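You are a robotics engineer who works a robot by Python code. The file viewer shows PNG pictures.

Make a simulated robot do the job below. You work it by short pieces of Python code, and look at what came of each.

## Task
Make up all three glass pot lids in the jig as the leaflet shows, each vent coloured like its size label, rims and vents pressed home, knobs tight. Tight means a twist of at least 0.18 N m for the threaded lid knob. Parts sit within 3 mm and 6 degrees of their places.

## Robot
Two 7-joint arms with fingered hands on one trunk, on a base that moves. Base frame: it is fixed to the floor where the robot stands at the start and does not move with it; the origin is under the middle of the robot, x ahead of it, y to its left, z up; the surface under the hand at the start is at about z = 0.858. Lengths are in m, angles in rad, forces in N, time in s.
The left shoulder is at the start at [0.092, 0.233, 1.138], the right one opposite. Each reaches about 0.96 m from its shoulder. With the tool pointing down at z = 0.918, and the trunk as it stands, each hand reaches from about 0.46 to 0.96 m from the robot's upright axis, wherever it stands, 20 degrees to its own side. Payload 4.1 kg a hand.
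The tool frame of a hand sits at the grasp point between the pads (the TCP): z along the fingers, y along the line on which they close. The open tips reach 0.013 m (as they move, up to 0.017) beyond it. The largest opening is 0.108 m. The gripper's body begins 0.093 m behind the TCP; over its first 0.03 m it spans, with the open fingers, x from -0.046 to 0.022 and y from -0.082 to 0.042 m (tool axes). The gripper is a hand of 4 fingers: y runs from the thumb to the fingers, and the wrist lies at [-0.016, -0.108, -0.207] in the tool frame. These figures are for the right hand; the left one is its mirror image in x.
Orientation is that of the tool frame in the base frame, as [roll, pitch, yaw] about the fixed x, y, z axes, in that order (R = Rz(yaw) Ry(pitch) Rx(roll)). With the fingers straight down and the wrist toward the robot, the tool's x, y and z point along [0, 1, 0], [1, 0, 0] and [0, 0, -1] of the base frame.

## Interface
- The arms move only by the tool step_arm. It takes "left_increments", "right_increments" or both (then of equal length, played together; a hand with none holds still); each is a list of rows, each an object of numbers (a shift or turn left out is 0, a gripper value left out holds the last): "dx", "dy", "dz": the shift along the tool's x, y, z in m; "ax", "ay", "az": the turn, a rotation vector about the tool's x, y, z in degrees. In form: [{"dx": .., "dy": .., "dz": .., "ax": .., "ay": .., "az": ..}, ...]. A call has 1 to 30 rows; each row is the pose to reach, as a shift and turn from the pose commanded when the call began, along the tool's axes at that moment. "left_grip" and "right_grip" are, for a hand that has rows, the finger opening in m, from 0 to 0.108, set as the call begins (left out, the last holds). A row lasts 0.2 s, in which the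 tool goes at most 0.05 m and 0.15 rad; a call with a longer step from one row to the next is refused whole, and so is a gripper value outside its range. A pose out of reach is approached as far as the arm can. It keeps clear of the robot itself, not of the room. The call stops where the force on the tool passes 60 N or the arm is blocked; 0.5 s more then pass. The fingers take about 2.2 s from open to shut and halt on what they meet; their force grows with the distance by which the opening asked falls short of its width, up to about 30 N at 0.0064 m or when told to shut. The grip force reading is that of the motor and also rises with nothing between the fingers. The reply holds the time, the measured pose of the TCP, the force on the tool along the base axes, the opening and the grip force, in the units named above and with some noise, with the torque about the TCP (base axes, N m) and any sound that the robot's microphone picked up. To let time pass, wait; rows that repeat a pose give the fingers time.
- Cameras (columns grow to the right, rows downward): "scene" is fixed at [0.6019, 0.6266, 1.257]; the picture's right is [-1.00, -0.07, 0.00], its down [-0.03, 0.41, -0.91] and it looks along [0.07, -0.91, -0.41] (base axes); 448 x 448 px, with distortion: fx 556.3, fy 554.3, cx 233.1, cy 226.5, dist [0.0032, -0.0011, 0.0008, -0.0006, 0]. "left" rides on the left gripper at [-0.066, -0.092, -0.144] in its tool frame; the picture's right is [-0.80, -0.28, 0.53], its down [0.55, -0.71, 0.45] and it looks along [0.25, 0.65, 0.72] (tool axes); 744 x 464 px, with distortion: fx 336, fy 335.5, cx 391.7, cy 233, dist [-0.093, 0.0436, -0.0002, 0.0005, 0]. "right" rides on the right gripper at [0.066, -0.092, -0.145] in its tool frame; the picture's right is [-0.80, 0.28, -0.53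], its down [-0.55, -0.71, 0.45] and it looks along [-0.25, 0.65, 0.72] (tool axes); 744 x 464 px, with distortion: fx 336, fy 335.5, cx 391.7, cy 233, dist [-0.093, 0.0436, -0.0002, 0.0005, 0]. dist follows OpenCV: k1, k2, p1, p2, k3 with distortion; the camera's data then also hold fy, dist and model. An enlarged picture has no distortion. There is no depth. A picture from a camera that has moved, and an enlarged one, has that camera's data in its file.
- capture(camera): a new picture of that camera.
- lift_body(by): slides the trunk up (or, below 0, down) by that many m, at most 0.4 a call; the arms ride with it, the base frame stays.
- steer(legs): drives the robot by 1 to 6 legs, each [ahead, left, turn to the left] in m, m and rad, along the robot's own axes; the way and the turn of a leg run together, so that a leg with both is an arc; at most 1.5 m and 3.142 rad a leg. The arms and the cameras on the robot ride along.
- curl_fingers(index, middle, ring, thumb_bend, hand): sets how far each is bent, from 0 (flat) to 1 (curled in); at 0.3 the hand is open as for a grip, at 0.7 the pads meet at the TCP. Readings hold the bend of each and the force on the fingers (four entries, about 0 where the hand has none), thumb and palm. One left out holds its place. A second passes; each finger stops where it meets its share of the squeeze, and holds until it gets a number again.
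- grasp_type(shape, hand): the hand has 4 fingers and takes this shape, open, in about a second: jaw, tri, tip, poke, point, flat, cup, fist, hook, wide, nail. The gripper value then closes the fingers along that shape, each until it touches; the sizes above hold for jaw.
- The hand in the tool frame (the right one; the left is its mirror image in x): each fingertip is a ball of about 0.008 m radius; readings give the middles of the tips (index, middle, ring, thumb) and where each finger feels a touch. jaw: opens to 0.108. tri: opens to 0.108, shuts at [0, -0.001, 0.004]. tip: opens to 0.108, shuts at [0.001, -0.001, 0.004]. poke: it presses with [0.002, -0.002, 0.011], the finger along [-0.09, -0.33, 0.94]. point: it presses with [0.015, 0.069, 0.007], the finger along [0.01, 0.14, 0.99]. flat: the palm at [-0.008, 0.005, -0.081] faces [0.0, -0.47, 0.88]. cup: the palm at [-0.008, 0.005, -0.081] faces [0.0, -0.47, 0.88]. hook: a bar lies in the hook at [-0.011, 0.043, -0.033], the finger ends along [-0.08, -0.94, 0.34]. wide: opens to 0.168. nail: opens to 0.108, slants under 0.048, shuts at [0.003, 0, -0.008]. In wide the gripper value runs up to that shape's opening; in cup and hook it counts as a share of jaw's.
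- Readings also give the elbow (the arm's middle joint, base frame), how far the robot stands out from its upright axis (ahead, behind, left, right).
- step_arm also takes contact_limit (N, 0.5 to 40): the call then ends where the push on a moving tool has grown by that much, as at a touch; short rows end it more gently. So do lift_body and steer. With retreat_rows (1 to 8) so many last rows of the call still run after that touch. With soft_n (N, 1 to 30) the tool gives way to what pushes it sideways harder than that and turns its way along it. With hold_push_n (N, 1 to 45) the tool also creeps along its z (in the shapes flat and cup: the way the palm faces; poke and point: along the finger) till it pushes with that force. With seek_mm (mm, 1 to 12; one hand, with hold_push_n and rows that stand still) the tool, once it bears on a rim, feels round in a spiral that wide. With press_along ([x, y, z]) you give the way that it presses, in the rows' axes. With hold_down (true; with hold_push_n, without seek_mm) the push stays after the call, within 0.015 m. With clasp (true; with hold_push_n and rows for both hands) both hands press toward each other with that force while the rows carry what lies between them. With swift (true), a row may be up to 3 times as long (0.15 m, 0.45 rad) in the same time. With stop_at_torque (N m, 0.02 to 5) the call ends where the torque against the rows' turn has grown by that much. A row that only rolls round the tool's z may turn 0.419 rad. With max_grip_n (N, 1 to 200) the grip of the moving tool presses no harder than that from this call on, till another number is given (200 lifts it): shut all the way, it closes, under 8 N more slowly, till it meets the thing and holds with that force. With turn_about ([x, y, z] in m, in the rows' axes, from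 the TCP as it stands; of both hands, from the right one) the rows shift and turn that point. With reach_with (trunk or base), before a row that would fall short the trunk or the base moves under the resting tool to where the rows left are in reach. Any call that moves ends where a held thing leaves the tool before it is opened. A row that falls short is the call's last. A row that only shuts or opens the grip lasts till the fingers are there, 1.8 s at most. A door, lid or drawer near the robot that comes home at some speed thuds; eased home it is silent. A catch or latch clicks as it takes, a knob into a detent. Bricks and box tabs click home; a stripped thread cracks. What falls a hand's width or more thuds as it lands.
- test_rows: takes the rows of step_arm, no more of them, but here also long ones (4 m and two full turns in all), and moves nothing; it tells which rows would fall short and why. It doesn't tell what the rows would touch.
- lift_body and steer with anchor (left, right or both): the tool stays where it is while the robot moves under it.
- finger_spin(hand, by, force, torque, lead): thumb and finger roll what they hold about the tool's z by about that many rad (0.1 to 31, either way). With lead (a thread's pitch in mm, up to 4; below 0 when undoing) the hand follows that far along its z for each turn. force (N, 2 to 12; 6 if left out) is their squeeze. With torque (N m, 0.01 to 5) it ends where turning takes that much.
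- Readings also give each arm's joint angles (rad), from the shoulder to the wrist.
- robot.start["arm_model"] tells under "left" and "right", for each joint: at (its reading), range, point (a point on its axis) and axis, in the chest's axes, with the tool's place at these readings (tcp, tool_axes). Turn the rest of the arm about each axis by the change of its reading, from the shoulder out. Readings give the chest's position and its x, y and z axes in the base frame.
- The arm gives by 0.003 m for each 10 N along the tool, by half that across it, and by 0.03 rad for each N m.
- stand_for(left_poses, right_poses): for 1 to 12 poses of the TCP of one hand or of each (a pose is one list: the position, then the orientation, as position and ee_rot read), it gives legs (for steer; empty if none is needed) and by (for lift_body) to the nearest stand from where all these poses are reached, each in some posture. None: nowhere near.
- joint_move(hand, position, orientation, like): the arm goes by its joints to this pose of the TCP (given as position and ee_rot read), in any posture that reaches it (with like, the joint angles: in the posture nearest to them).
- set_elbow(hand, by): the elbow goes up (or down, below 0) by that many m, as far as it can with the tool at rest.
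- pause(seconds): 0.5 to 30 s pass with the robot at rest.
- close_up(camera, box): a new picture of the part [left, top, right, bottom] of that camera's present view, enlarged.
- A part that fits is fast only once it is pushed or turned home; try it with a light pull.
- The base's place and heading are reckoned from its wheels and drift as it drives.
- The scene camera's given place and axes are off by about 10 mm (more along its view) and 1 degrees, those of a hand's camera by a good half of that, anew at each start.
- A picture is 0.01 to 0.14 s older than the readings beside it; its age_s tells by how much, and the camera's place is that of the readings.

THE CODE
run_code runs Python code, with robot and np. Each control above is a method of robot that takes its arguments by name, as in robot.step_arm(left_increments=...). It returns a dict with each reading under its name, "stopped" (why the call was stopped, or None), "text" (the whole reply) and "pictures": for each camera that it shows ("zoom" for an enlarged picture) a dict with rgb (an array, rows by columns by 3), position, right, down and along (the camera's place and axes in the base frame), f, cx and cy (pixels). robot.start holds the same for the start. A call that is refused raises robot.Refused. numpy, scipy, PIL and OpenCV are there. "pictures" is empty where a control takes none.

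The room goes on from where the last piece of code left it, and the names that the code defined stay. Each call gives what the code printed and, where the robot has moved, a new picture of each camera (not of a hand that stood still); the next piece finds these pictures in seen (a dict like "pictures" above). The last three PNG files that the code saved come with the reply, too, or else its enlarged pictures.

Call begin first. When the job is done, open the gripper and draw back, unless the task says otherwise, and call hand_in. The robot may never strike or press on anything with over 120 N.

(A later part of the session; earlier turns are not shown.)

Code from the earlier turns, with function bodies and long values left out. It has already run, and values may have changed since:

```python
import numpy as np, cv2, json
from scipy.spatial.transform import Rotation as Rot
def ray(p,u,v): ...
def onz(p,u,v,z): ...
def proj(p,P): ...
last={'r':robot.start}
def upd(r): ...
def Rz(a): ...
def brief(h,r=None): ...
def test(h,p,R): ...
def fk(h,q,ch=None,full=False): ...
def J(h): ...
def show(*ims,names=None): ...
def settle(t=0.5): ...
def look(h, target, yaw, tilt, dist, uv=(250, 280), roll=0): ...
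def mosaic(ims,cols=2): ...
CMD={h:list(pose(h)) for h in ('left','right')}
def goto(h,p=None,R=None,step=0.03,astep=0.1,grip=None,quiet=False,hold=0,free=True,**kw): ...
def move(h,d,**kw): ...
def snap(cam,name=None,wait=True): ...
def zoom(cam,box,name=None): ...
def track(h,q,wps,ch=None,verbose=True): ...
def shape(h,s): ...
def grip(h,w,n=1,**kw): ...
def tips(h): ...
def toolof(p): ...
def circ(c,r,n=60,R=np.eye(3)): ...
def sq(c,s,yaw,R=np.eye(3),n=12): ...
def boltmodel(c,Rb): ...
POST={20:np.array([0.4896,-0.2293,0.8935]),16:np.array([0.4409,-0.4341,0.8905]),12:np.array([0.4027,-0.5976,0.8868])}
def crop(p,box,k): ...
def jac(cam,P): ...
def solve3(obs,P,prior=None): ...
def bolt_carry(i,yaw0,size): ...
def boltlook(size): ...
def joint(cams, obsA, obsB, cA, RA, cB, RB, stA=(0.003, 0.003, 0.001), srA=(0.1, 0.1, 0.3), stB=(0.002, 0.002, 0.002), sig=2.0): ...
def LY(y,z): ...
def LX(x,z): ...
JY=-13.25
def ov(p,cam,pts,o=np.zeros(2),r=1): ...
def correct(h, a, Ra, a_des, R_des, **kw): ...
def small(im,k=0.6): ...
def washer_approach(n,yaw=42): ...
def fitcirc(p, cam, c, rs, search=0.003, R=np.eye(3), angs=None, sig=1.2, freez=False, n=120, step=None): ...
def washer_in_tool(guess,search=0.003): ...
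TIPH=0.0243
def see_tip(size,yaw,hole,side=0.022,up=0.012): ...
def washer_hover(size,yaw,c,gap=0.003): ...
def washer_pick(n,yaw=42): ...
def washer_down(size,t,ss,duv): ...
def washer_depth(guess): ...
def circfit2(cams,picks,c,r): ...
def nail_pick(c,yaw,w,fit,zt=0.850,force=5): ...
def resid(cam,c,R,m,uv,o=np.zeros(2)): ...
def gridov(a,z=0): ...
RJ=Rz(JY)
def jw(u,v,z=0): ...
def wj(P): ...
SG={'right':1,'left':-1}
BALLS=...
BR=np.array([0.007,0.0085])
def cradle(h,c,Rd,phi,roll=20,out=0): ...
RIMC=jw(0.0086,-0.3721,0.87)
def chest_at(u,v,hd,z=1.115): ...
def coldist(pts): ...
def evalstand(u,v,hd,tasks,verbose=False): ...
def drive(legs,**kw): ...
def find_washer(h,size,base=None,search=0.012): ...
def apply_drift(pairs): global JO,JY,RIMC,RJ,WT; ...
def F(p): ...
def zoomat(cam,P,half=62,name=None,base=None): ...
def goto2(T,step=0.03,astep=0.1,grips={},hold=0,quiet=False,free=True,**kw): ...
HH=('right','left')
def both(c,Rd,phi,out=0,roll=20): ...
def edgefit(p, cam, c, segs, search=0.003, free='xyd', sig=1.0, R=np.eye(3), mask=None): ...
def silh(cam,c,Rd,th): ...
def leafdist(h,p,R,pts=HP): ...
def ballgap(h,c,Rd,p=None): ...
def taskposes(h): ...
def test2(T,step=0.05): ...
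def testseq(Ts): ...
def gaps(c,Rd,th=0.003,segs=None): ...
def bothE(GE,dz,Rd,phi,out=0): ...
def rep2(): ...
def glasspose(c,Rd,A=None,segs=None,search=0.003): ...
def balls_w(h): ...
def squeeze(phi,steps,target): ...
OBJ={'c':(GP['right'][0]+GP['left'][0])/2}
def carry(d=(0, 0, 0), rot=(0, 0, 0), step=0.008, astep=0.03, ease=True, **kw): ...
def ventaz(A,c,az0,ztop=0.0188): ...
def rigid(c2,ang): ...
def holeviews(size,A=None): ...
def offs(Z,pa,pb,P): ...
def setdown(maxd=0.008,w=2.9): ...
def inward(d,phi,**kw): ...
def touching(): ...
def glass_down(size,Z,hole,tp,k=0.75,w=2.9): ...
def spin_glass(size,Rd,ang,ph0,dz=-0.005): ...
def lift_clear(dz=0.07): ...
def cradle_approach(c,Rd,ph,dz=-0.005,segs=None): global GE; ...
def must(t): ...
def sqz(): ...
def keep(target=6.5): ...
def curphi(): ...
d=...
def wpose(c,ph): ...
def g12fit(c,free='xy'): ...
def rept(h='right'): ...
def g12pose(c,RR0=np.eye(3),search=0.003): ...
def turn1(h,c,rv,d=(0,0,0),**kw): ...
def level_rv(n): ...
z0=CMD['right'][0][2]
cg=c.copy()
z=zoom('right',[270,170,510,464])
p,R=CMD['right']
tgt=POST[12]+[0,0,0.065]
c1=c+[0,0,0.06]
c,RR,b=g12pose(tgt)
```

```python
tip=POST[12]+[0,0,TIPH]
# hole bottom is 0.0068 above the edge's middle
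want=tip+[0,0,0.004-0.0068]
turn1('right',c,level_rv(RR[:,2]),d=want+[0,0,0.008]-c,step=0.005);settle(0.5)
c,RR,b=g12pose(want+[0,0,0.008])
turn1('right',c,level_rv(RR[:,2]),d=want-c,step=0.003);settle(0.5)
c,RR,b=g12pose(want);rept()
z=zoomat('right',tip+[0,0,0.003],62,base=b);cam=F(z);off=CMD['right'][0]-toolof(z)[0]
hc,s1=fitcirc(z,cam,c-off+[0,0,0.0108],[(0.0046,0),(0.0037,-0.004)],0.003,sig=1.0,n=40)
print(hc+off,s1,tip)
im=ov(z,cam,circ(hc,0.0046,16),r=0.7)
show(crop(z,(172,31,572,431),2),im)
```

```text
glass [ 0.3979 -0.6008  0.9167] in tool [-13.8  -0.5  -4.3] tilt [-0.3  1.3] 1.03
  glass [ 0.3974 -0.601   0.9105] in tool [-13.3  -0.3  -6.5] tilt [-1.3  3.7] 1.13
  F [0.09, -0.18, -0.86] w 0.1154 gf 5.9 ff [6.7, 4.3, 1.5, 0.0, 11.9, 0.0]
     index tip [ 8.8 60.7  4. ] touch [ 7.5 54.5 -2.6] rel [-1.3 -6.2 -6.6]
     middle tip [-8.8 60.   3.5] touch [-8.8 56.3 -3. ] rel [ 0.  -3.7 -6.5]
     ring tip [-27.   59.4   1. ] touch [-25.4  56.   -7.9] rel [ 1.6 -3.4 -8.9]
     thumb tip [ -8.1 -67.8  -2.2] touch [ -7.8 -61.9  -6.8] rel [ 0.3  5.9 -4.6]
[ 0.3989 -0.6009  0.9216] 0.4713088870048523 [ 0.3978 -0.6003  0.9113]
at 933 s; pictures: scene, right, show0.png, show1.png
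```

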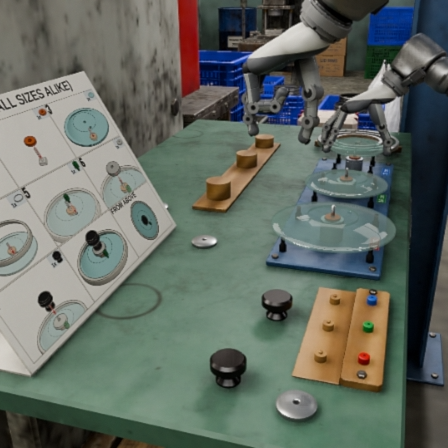

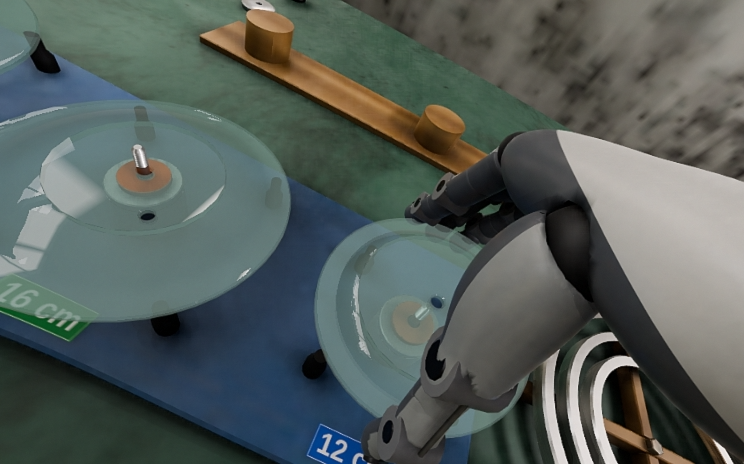

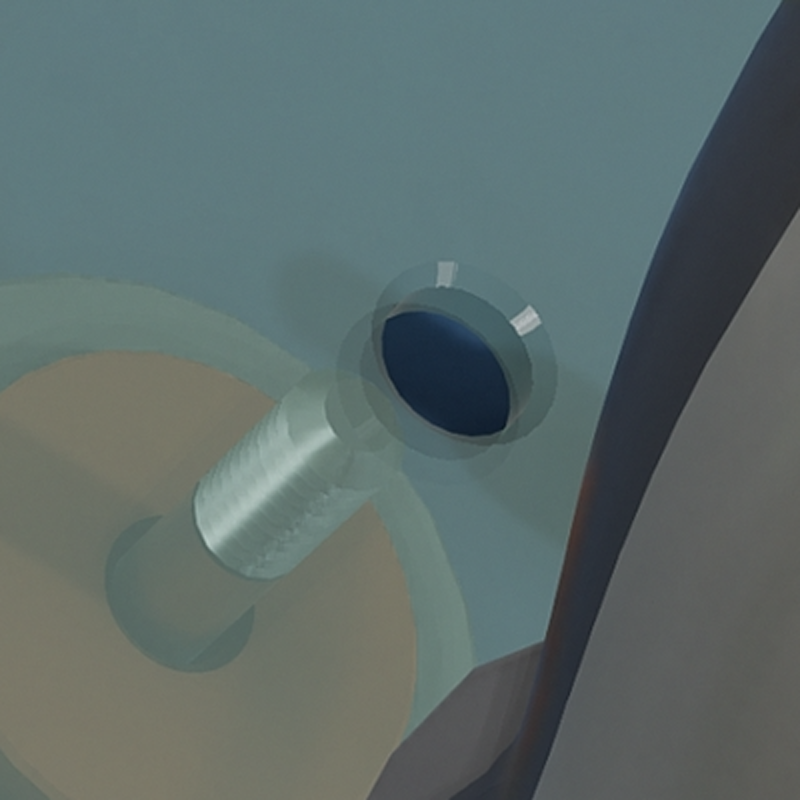

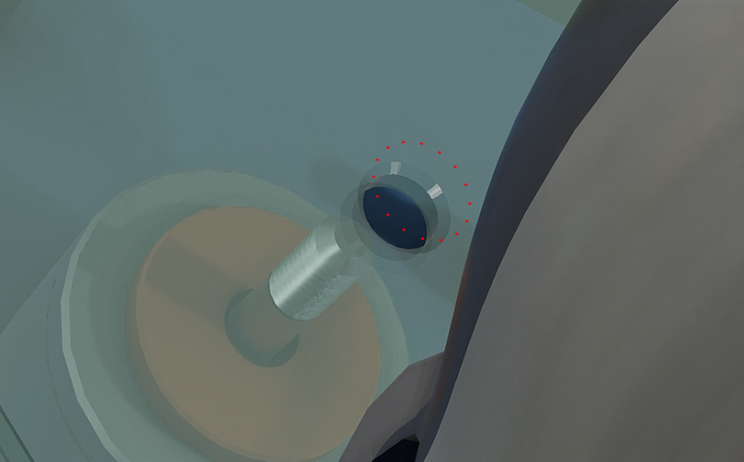

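```python
Zc=crop(z,(172,31,572,431),2);cam=F(Zc)
Pt=onz(cam,(358,420),tip[2]);Ph=onz(cam,(428,395),tip[2]+0.0045);print(Pt,Ph,(Pt-Ph)*1000)
d=Pt-Ph;d[2]=0
assert np.linalg.norm(d)<0.003
move('right',d,step=0.001,quiet=True,free=False);z0=CMD['right'][0][2]
r=move('right',[0,0,-0.012],step=0.001,contact_limit=1.5,free=False);settle(0.5);rept();print('down',z0-CMD['right'][0][2])
z=zoomat('right',tip,62);show(crop(z,(172,31,572,431),2))
```

```text
Traceback (most recent call last):
  File "code120", line 2, in <module>
    Pt=onz(cam,(358,420),tip[2]);Ph=onz(cam,(428,395),tip[2]+0.0045);print(Pt,Ph,(Pt-Ph)*1000)
TypeError: onz() missing 1 required positional argument: 'z'
at 933 s; pictures: none, as the robot has not moved
```

```python
Pt=onz(cam,358,420,tip[2]);Ph=onz(cam,428,395,tip[2]+0.0045);print(Pt,Ph,(Pt-Ph)*1000)
d=Pt-Ph;d[2]=0
assert np.linalg.norm(d)<0.003
move('right',d,step=0.001,quiet=True,free=False);z0=CMD['right'][0][2]
r=move('right',[0,0,-0.012],step=0.001,contact_limit=1.5,free=False);settle(0.5);rept();print('down',z0-CMD['right'][0][2])
z=zoomat('right',tip,62);show(crop(z,(172,31,572,431),2))
```

```text
[ 0.3977 -0.5997  0.9113] [ 0.3972 -0.6009  0.9158] [ 0.5562  1.1942 -4.5   ]
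right t 937.2 pos [0.4026, -0.5871, 0.8963] rpy [177.5 -12.3  79.1] F [-0.3, 0.4, -0.3] T [0.02, -0.01, -0.02] w 0.1149 gf 6.1 ff [5.8, 3.8, 1.8, 0.0, 10.9, 0.0] stop None
  F [0.1, -0.36, -0.87] w 0.1146 gf 6.3 ff [5.6, 3.7, 1.7, 0.0, 10.6, 0.1]
     index tip [ 8.8 60.7  4. ] touch [ 6.4 53.7 -1. ] rel [-2.4 -7.  -5. ]
     middle tip [-8.8 60.   3.5] touch [-8.6 57.7 -3.8] rel [ 0.2 -2.3 -7.3]
     ring tip [-27.2  60.    0.2] touch [-27.2  55.8  -9. ] rel [ 0.  -4.2 -9.2]
     thumb tip [ -8.1 -67.7  -1.7] touch [ -8.4 -62.   -7.5] rel [-0.3  5.7 -5.8]
down 0.01200000000000001
at 938 s; pictures: scene, right, show0.png
```

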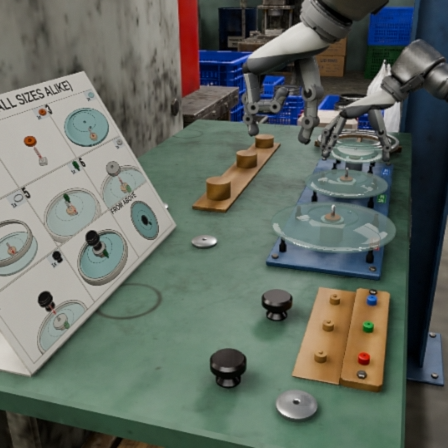

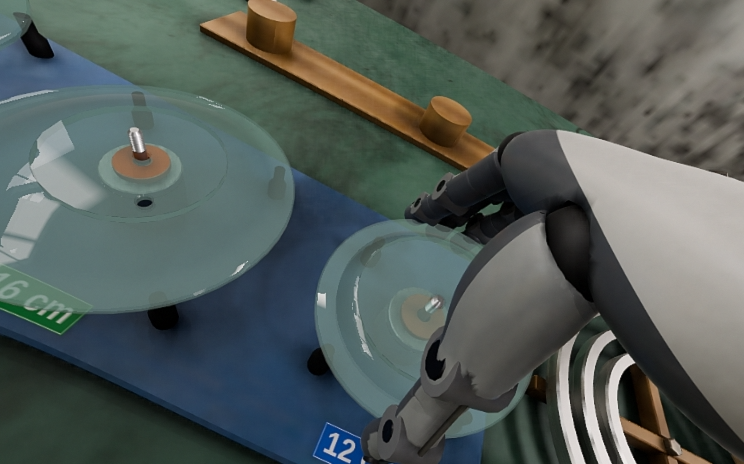

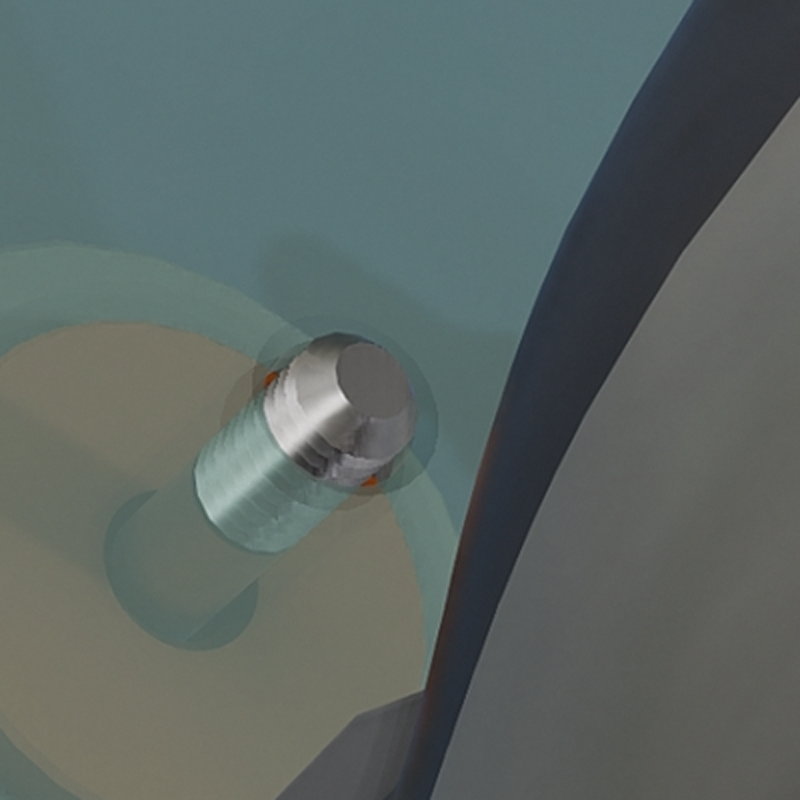

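```python
z0=CMD['right'][0][2]
r=move('right',[0,0,-0.016],step=0.001,contact_limit=1.3,free=False);settle(0.5);rept();print('down',z0-CMD['right'][0][2])
for w in (0.126,0.135,0.148):
    grip('right',w,n=2)
settle();rept()
assert max(last['r']['right_finger forces'])<0.4
c,RR,b=g12pose(POST[12]+[0,0,-0.003])
z=zoomat('right',tip,62,base=b);show(crop(z,(172,31,572,431),2))
```

```text
! ["stopped in row 15 (right hand): the force on the tool changed by as much as was asked; the commanded pose now lies on the row's line, as far along as the tool got"]
right t 941.1 pos [0.402, -0.5855, 0.8857] rpy [177.6 -12.3  79.1] F [0.3, -0.2, -0.4] T [0.05, 0.02, 0.02] w 0.1148 gf 6.0 ff [6.3, 4.0, 2.0, 0.0, 11.0, 0.0] stop stopped in row 15 (right hand): the force on the tool changed by as much as was asked; the commanded pose now lies on the row's line, as far along as the tool got
  F [0.65, 0.06, -0.19] w 0.1148 gf 5.5 ff [6.5, 4.0, 2.0, 0.0, 11.2, 0.0]
     index tip [ 8.8 60.7  4. ] touch [ 7.2 54.2 -2.9] rel [-1.6 -6.5 -6.9]
     middle tip [-8.8 60.   3.5] touch [-8.5 57.6 -2.8] rel [ 0.3 -2.4 -6.3]
     ring tip [-27.2  60.    0.2] touch [-27.4  56.1  -8. ] rel [-0.2 -3.9 -8.2]
     thumb tip [ -8.1 -67.7  -1.7] touch [ -7.8 -62.4  -7. ] rel [ 0.3  5.3 -5.3]
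down 0.009615359736705131
  F [-0.09, 0.16, -0.05] w 0.1408 gf 0.0 ff [0.0, 0.1, 0.0, 0.0, 0.1, 0.0]
  glass [ 0.3988 -0.6009  0.885 ] in tool [-14.5  -0.3  -4. ] tilt [0.8 0.2] 1.1
at 951 s; pictures: scene, right, show0.png
```

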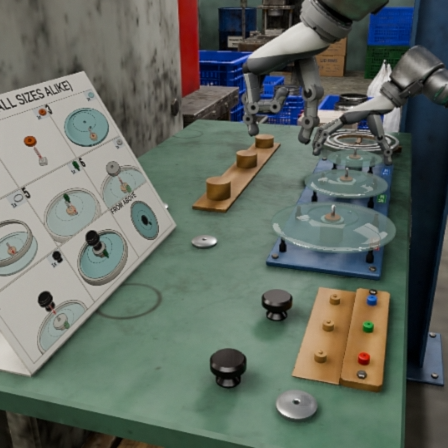

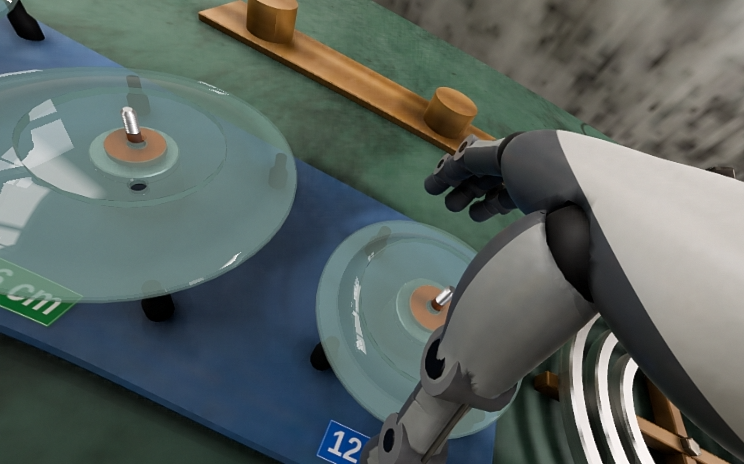

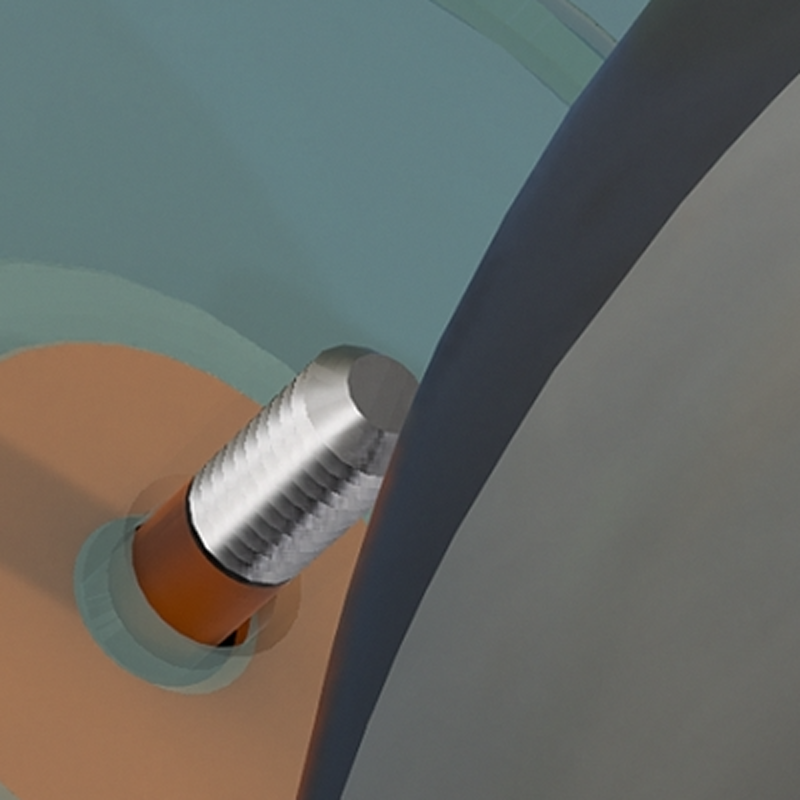

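```python
grip('right',0.155,n=2);settle();print((tips('right')*1000).round(1).tolist())
move('right',[0,0,0.02],step=0.004,contact_limit=1.5,quiet=True);settle();rept()
move('right',[0,0,0.07],step=0.015,quiet=True)
shape('right','tip');grip('right',0.06,n=2,max_grip_n=200)
p,R=look('right',POST[12],JY,0,0.24,uv=(250,280));print(test('right',p,R) if False else '')
goto('right',p,R)
b=snap('right');az=ventaz({'right':b},POST[12]+[0,0,-0.0028],-140,ztop=0.0108)
show(b)
print(RIMC)
p,R=look('right',RIMC,JY-10,0,0.26,uv=(230,260));print(p);must(testseq([{'right':(p,R)}]))
goto('right',p,R);b2=snap('right');z=zoomat('right',RIMC,190,base=b2);show(b,z)
print(last['r']['right_elbow'],wj(last['r']['right_elbow']))
```

```text
[[9.0, 84.9, -13.0], [-10.1, 85.7, -12.9], [-28.0, 85.4, -16.5], [-9.5, -85.2, -13.3]]
  F [-0.2, 0.1, 0.01] w 0.155 gf 0.1 ff [0.0, 0.0, 0.1, 0.0, 0.1, 0.0]

right t 961.7 pos [0.3784, -0.6657, 0.9626] rpy [180.   -0.3  76.2] F [0.3, 0.0, 1.2] T [0.0, -0.01, 0.01] w 0.0628 gf 0.2 ff [0.1, 0.0, 0.1, 0.0, 0.0, 0.0] stop None
right [ 0.3993 -0.6001  0.895 ] 0.0317 -141.6 1.13 1.25
[ 0.3578 -0.7989  0.87  ]
[ 0.3089 -0.8726  0.961 ]
(3, 'every row is in reach')
right t 964.3 pos [0.3071, -0.8722, 0.9612] rpy [-179.8   -0.3   65.9] F [-0.6, 0.1, 0.5] T [0.0, -0.01, -0.01] w 0.0628 gf 0.2 ff [0.1, 0.0, 0.0, 0.0, 0.1, 0.1] stop None
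[-0.1417, -0.8263, 1.1349] [-0.4699 -0.518   1.1349]
at 965 s; pictures: scene, right, show0.png, show1.png
```

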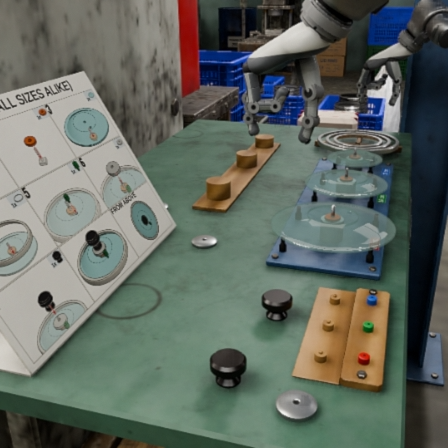

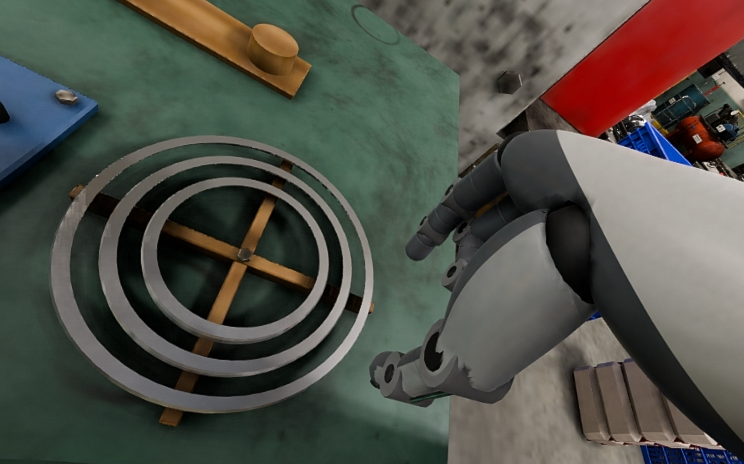

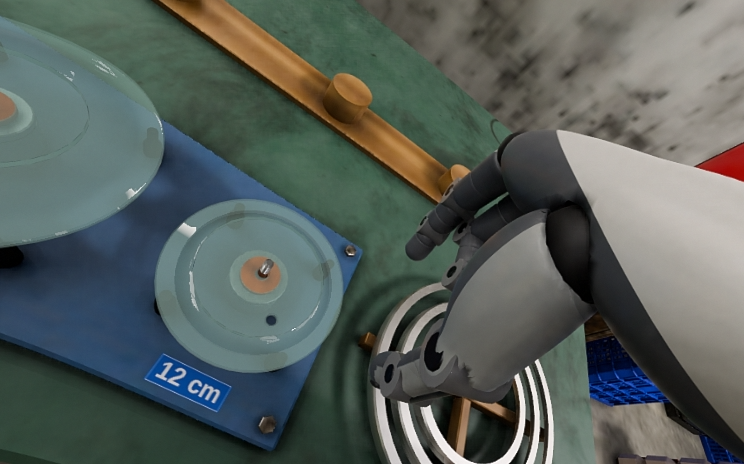

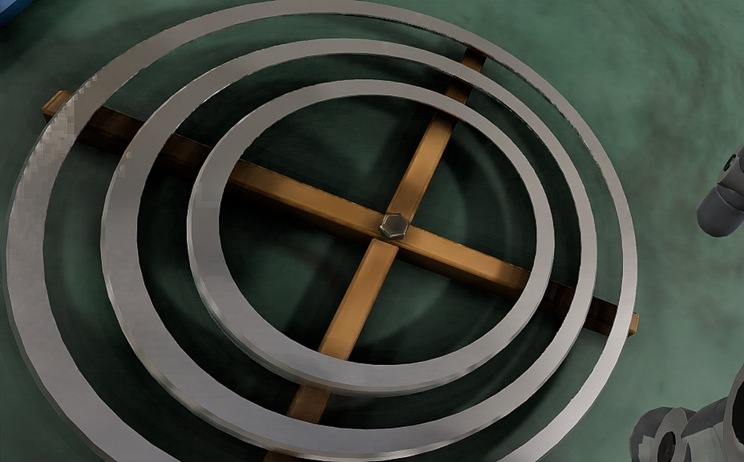

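```python
z1=zoom('right',[130,320,290,440]);z2=zoom('right',[200,120,360,220]);z3=zoom('right',[30,160,190,280]);z4=zoomat('scene',RIMC,50)
show(mosaic([z1,z2,z3],2),crop(z4,(0,100,448,348),3))
```

```text
at 965 s; pictures: show0.png, show1.png
```

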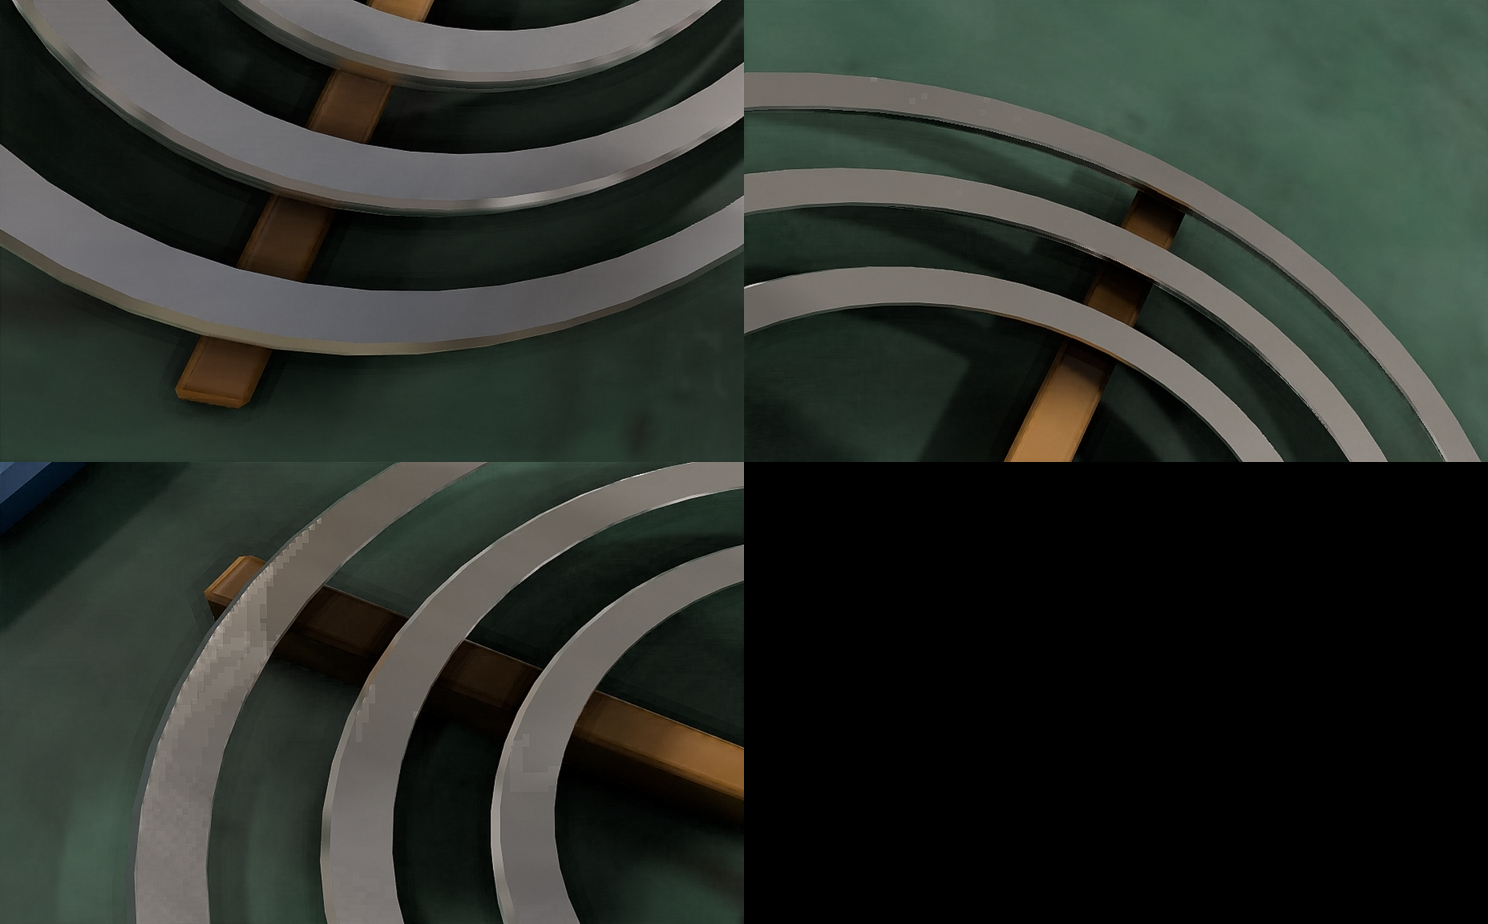

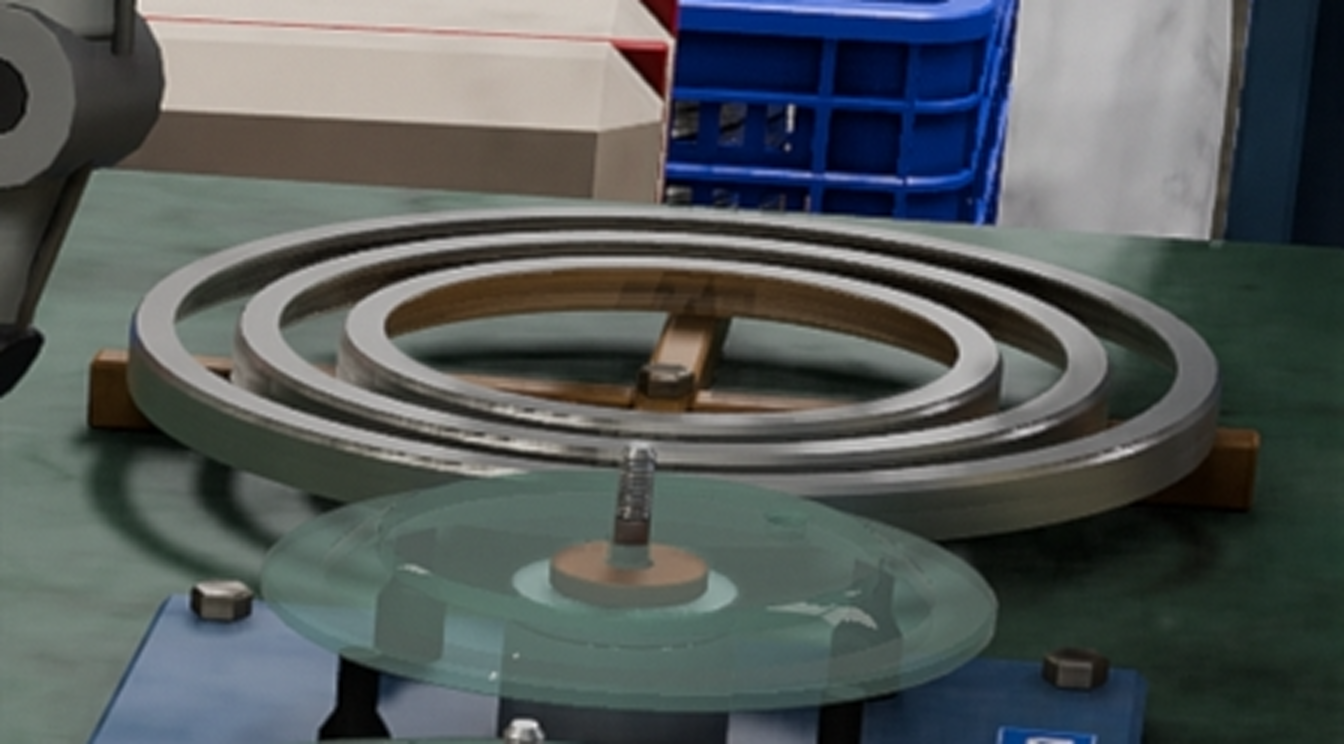

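```python
from scipy.optimize import least_squares
def radial_edges(p,cam,c,r,angs,half=0.003,sign=1,sig=0.8,R=np.eye(3)):
    img=cv2.GaussianBlur(np.sqrt(p['rgb'].astype(np.float32)).mean(2),(0,0),sig);H,W=img.shape;out=[]
    rs=np.linspace(r-half,r+half,61)
    for a in angs:
        P=c+np.c_[rs*np.cos(np.radians(a)),rs*np.sin(np.radians(a)),0*rs]@R.T;uv=proj(cam,P).astype(np.float32)
        if uv[:,0].min()<3 or uv[:,0].max()>W-3 or uv[:,1].min()<3 or uv[:,1].max()>H-3: continue
        v=cv2.remap(img,uv[:,:1],uv[:,1:],cv2.INTER_CUBIC)[:,0];g=np.gradient(cv2.GaussianBlur(v[:,None],(0,0),1.5)[:,0])*sign
        L=np.linalg.norm(uv[-1]-uv[0])/60;g=g/L
        k=np.argmax(g[3:-3])+3
        if g[k]<0.25: continue
        d=(g[k-1]-g[k+1])/(2*(g[k-1]-2*g[k]+g[k+1])+1e-9);d=np.clip(d,-1,1)
        out.append(uv[k]+d*(uv[k+1]-uv[k-1])/2)
    return np.array(out)
def fitxy(cam,E,z,c,r):
    P=np.array([onz(cam,u,v,z) for u,v in E])
    s=least_squares(lambda x:(np.hypot(P[:,0]-x[0],P[:,1]-x[1])-x[2])*1000,[c[0],c[1],r],loss='cauchy',f_scale=0.15)
    return s.x,np.median(abs(s.fun)),len(P)
cam=F(b2);c0=np.array([RIMC[0],RIMC[1],0.873])
im=ov(b2,cam,np.vstack([circ(c0,r,60) for r in (0.054,0.074,0.094)]),r=0.6);show(im)
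for r in (0.054,0.074,0.094):
    x=[c0[0],c0[1],r]
    for it,hf in enumerate((0.005,0.002)):
        E=radial_edges(b2,cam,np.array([x[0],x[1],0.873]),x[2],np.arange(0,360,3),hf,1);x,e,n=fitxy(cam,E,0.873,x,x[2])
    E2=radial_edges(b2,cam,np.array([x[0],x[1],0.873]),x[2]+0.008,np.arange(0,360,3),0.003,-1);x2,e2,n2=fitxy(cam,E2,0.873,x,x[2]+0.008)
    print(x,round(e,2),n,'outer',x2,round(e2,2),n2)
print(cam['position'])
```

```text
[ 0.3624 -0.8025  0.0543] 0.14 120 outer [ 0.3617 -0.8023  0.0625] 0.22 120
[ 0.3623 -0.8025  0.0744] 0.15 120 outer [ 0.3618 -0.8024  0.0826] 0.19 120
[ 0.3625 -0.8026  0.0948] 0.15 120 outer [ 0.3625 -0.8026  0.1021] 0.16 120
[ 0.2519 -0.7737  1.101 ]
at 965 s; pictures: show0.png
```

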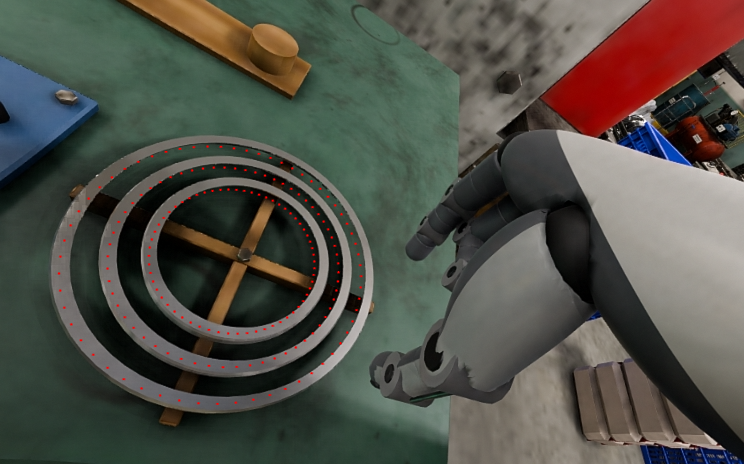

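```python
print(SG,BR)
RIMC=np.array([0.3611,-0.8021,0.8755])
upd(robot.curl_fingers(ring=0.95,hand='right'));settle()
print((tips('right')*1000).round(1).tolist(),(tips('left')*1000).round(1).tolist())
print(J('left'),J('right'),CMD['left'])
```

```text
{'right': 1, 'left': -1} [0.007  0.0085]
[[0.1, 37.8, 5.5], [-8.8, -4.4, -50.7], [-26.8, -15.5, -57.8], [-3.2, -38.6, 2.5]] [[-0.1, 38.1, 3.2], [9.3, -4.8, -50.7], [26.8, -16.2, -58.0], [4.6, -40.0, 3.4]]
[ 1.66   1.705 -1.368  1.941 -1.616  1.169 -2.398] [ 1.011  1.422 -0.899  1.932  1.213 -1.089  0.744] [array([ 0.5798, -0.1499,  1.06  ]), array([[ 0.4231,  0.9061, -0.    ],
       [ 0.9061, -0.4231, -0.0007],
       [-0.0007,  0.0003, -1.    ]])]
at 966 s; pictures: scene
```

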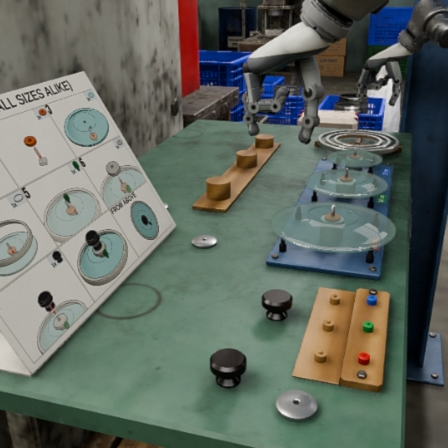

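```python
print(BALLS)
RO={20:0.1022,16:0.0822,12:0.0622}
cz=np.array([RIMC[0],RIMC[1],0.869])
for ph in (-14,-30,-45,-55,-60):
    seq=[both(cz+[0,0,0.10],RO[20],ph),both(cz,RO[20],ph)]
    out=[]
    for h in HH:
        o=track(h,J(h),[T[h] for T in seq],verbose=False);q=o[-1][0];pts=fk(h,q,None,True)[2]
        out.append((h,round(o[-1][1],4),round(o[-1][2],2),round(coldist(pts),3)))
    print(ph,out,testseq(seq))
for ph in (-55,-30,-14,0):
    cp=np.array([*POST[20][:2],0.884])
    seq=[both(cz+[0,0,0.10],RO[20],-55),both(cp+[0,0,0.08],RO[20],ph),both(cp,RO[20],ph)]
    print(ph,testseq(seq))
```

```text
{'right': array([[ 0.    ,  0.0376,  0.0042],
       [-0.0039, -0.038 ,  0.0033]]), 'left': array([[ 0.    ,  0.0376,  0.0042],
       [ 0.0039, -0.038 ,  0.0033]])}
-14 [('right', np.float64(0.0), np.float64(1.01), np.float64(0.051)), ('left', np.float64(0.0), np.float64(0.59), np.float64(0.407))] (10, 'every row is in reach')
-30 [('right', np.float64(0.0), np.float64(0.74), np.float64(0.089)), ('left', np.float64(0.0), np.float64(0.66), np.float64(0.421))] (10, 'every row is in reach')
-45 [('right', np.float64(0.0), np.float64(0.55), np.float64(0.118)), ('left', np.float64(0.0), np.float64(0.66), np.float64(0.425))] (10, 'every row is in reach')
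-55 [('right', np.float64(0.0), np.float64(0.45), np.float64(0.14)), ('left', np.float64(0.0), np.float64(0.39), np.float64(0.424))] (10, 'every row is in reach')
-60 [('right', np.float64(0.0), np.float64(0.4), np.float64(0.151)), ('left', np.float64(0.0), np.float64(0.15), np.float64(0.422))] (10, 'every row is in reach')
-55 (17, 'left hand would fall short: row 16, 17 (row 16: joint 7 at its end (1 is at the shoulder); short by 0.025 m and 0.0 rad; another posture of the arm reaches the last pose; with reach_with the robot looks for a place from which the rows are in reach)')
-30 (17, 'every row is in reach')
-14 (17, 'every row is in reach')
0 (17, 'every row is in reach')
at 966 s; pictures: scene
```

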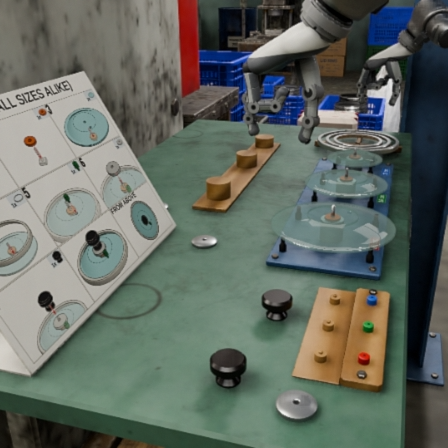

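```python
ph=-52
TL=both(cz+[0,0,0.11],RO[20],ph,out=0.006)
print({h:TL[h][0] for h in HH})
goto('right',*TL['right'],quiet=True)
goto('left',*TL['left'])
goto2(both(cz+[0,0,0.025],RO[20],ph,out=0.006),step=0.012)
A={h:snap(h,wait=(h=='right')) for h in HH}
RI={20:0.0936,16:0.0736,12:0.0536}
show(*[ov(A[h],F(A[h]),np.vstack([circ(RIMC,RI[s],60) for s in RI]),r=0.6) for h in HH])
print(coldist(fk('right',J('right'),None,True)[2]))
```

```text
{'right': array([ 0.2754, -0.869 ,  0.9832]), 'left': array([ 0.4467, -0.7352,  0.9832])}
left t 972.8 pos [0.4451, -0.7353, 0.9849] rpy [-179.5   20.2   40.2] F [-0.3, -0.3, 0.4] T [0.02, 0.02, 0.01] w 0.0623 gf 0.1 ff [0.0, 0.0, 0.0, 0.1, 0.0, 0.0] stop None
right t 975.7 pos [0.2757, -0.8685, 0.8965] rpy [-179.7  -19.9   36. ] F [0.0, -0.1, -0.2] T [-0.03, -0.02, -0.03] w 0.0612 gf 0.0 ff [0.0, 0.0, 0.0, 0.1, 0.0, 0.0] stop None
left t 975.7 pos [0.4468, -0.7352, 0.8986] rpy [-179.5   20.3   40.3] F [-0.4, -1.2, 0.6] T [0.02, -0.01, -0.01] w 0.0623 gf 0.0 ff [0.0, 0.0, 0.1, 0.1, 0.1, 0.0] stop None
0.1346601336427033
at 976 s; pictures: scene, right, left, show0.png, show1.png
```

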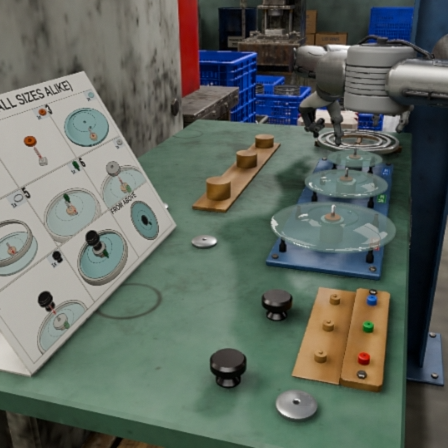

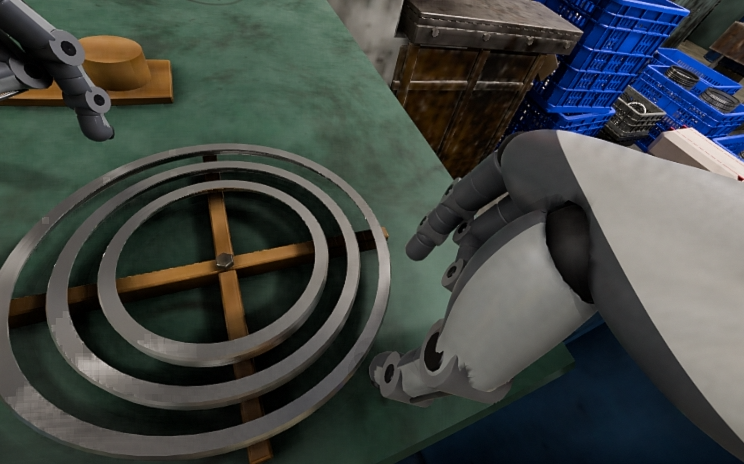

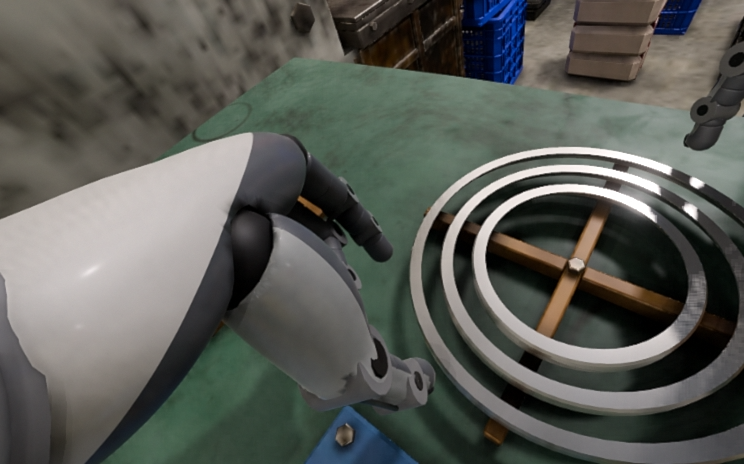

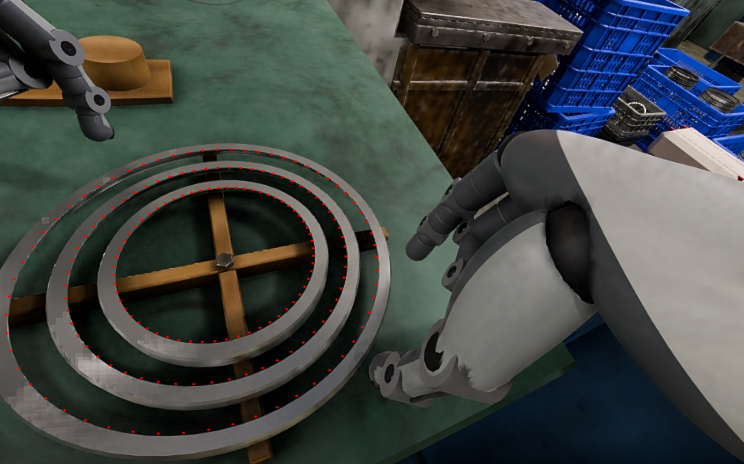

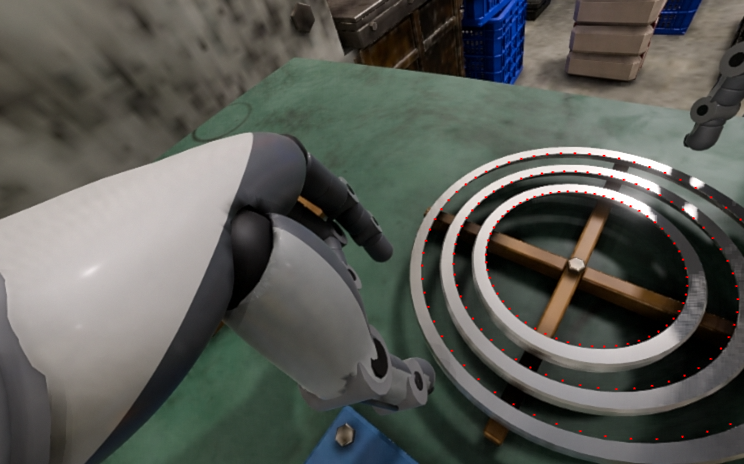

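```python
def circ_res(cam,E,c,RR,r):
    o=np.array(cam['position']);D=np.array([ray(cam,u,v) for u,v in E]) if not isinstance(E,tuple) else E[0]
    n=RR[:,2];t=((c-o)@n)/(D@n);P=o+D*t[:,None]-c;rho=np.linalg.norm(P,axis=1)
    U=P/rho[:,None];Dn=D/np.linalg.norm(D,axis=1)[:,None];Tg=np.cross(n,U);N=np.cross(Tg,Dn);N/=np.linalg.norm(N,axis=1)[:,None]
    w=abs((N*U).sum(1))/np.linalg.norm(P+c-o,axis=1)*336
    return (rho-r)*w
def rimfit(p,c,r,RR=np.eye(3),tilt=True,halves=(0.004,0.002,0.0012),angs=np.arange(0,360,3),sign=1,fixz=False):
    cam=F(p);c=np.array(c,float)
    for hf in halves:
        E=radial_edges(p,cam,c,r,angs,hf,sign,R=RR);D=(np.array([ray(cam,u,v) for u,v in E]),)
        def un(x): return c+np.array([x[0],x[1],0 if fixz else x[2]])*1e-3,(Rot.from_rotvec([x[3]*0.01,x[4]*0.01,0]).as_matrix()@RR if tilt else RR)
        s=least_squares(lambda x:np.r_[circ_res(cam,D,*un(x),r),x*0.01],np.zeros(5),loss='cauchy',f_scale=0.3)
        c,RR=un(s.x)
    return c,RR,np.median(abs(s.fun[:-5])),len(E)
for h in HH:
    for s in RI:
        c,RR,e,n=rimfit(A[h],RIMC,RI[s]);print(h,s,c,np.degrees(RJ.T@RR[:,2])[:2].round(1),round(e,2),n,'cmd-est',((CMD[h][0]-toolof(A[h])[0])*1000).round(1))
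z=zoom('right',[290,180,410,380]);cam=F(z);c,RR,e,n=rimfit(A['right'],RIMC,RI[20],tilt=False)
im=ov(z,cam,np.vstack([circ(c,0.0936,90),circ(c+[0,0,-0.001],0.1022,90),circ(c+[0,0,-0.009],0.0822,90)]),r=0.6)
z2=zoom('right',[130,340,290,440]);cam=F(z2)
im2=ov(z2,cam,np.vstack([circ(c,0.0736,60),circ(c+[0,0,-0.001],0.0822,60),circ(c+[0,0,-0.009],0.0822,60),circ(c+[0,0,-0.009],0.0622,60)]),r=0.6)
show(im,im2,z2)
```

```text
right 20 [ 0.3599 -0.8024  0.8757] [-0.2  0.4] 0.17 120 cmd-est [ 0.  -0.3  0.8]
right 16 [ 0.3601 -0.8024  0.8756] [-0.   0.6] 0.16 120 cmd-est [ 0.  -0.3  0.8]
right 12 [ 0.3598 -0.8024  0.8758] [0.1 0.5] 0.14 120 cmd-est [ 0.  -0.3  0.8]
left 20 [ 0.3609 -0.8007  0.8759] [-0.5 -0. ] 0.19 92 cmd-est [ 0.4  0.1 -0.3]
left 16 [ 0.361  -0.8008  0.8758] [-0.1  0. ] 0.18 116 cmd-est [ 0.4  0.1 -0.3]
left 12 [ 0.361  -0.8007  0.876 ] [-0.2  0. ] 0.2 120 cmd-est [ 0.4  0.1 -0.3]
at 976 s; pictures: show0.png, show1.png, show2.png
```

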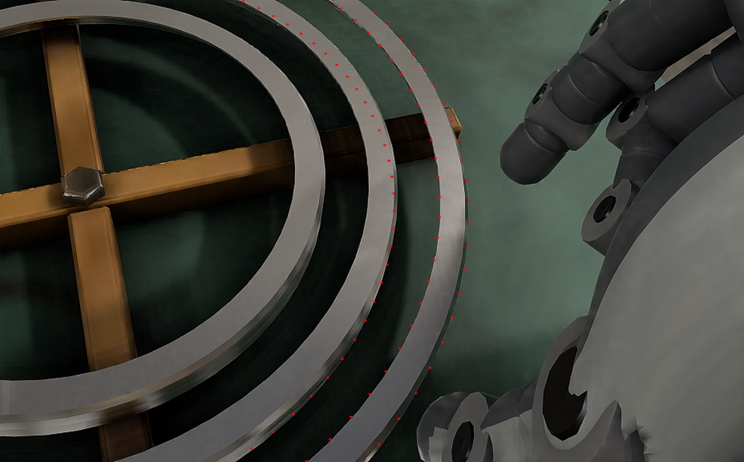

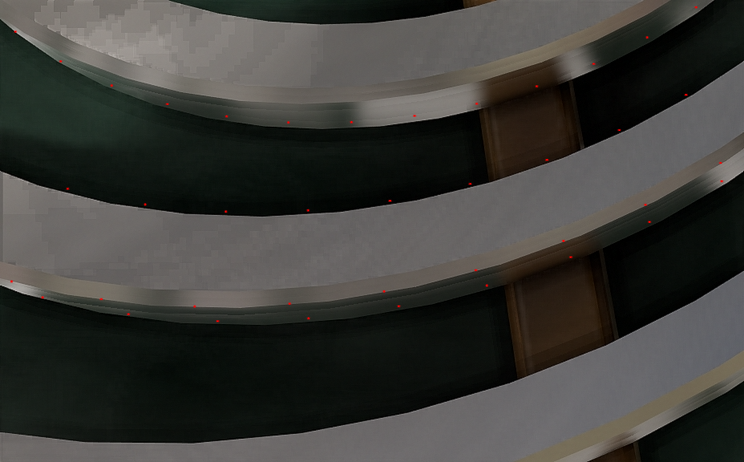

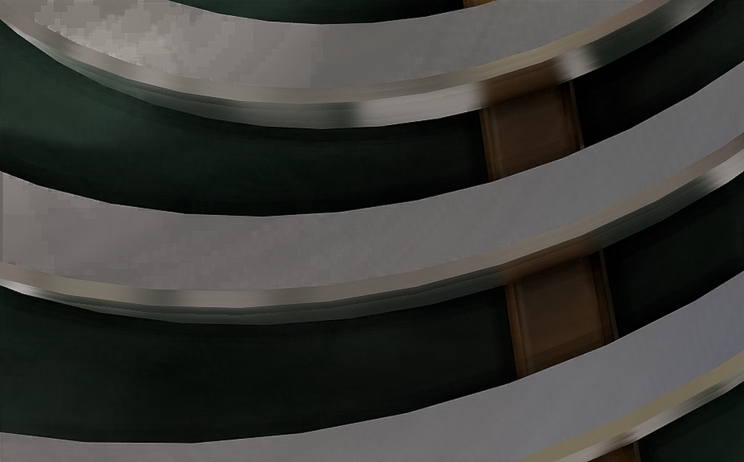

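```python
RO={20:0.1023,16:0.0823,12:0.0623}
def rimsee(size,c,tilt=True,A=None,pr=True,RR0=np.eye(3),halves=(0.004,0.002,0.0012)):
    A=A or {h:snap(h,wait=(h=='right')) for h in HH};out={}
    for h in HH:
        cc,RR,e,n=rimfit(A[h],c,RI[size],RR=RR0,tilt=tilt,halves=halves);off=CMD[h][0]-toolof(A[h])[0];out[h]=(cc+off,RR,cc)
        if pr: print(h,cc+off,'tilt',np.degrees(RJ.T@RR[:,2])[:2].round(1),'res',round(e,2),n,'gap,height',ballgap(h,cc,RO[size],A[h]).round(1).tolist())
    return out,A
o,A=rimsee(20,RIMC,tilt=False)
GE={h:o[h][0] for h in HH}
goto2(bothE(GE,-0.0075,RO[20],ph,0.004),step=0.004,contact_limit=2.5)
o,A=rimsee(20,RIMC,tilt=False);GE={h:o[h][0] for h in HH}
OBJ['c']=(GE['left']+GE['right'])/2;OBJ['phi']=ph
```

```text
right [ 0.3599 -0.8029  0.8768] tilt [0. 0.] res 0.26 117 gap,height [[3.7, 16.0], [3.9, 17.8]]
left [ 0.3614 -0.8005  0.8759] tilt [0. 0.] res 0.21 92 gap,height [[5.2, 19.1], [5.2, 17.9]]
right t 978.6 pos [0.2759, -0.8696, 0.872] rpy [-179.7  -20.    36.1] F [-0.1, 0.6, 0.3] T [-0.02, 0.0, -0.03] w 0.0612 gf 0.1 ff [0.1, 0.1, 0.0, 0.0, 0.1, 0.0] stop None
left t 978.6 pos [0.4437, -0.7335, 0.8729] rpy [-179.5   20.3   40.3] F [0.6, 0.1, 0.0] T [-0.01, -0.04, 0.03] w 0.0623 gf 0.1 ff [0.0, 0.0, 0.1, 0.0, 0.1, 0.0] stop None
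right [ 0.3593 -0.8025  0.8754] tilt [0. 0.] res 0.26 101 gap,height [[3.4, -7.4], [3.2, -5.4]]
left [ 0.3618 -0.802   0.8764] tilt [0. 0.] res 0.2 88 gap,height [[4.2, -7.1], [5.9, -8.3]]
at 979 s; pictures: scene, right, left
```

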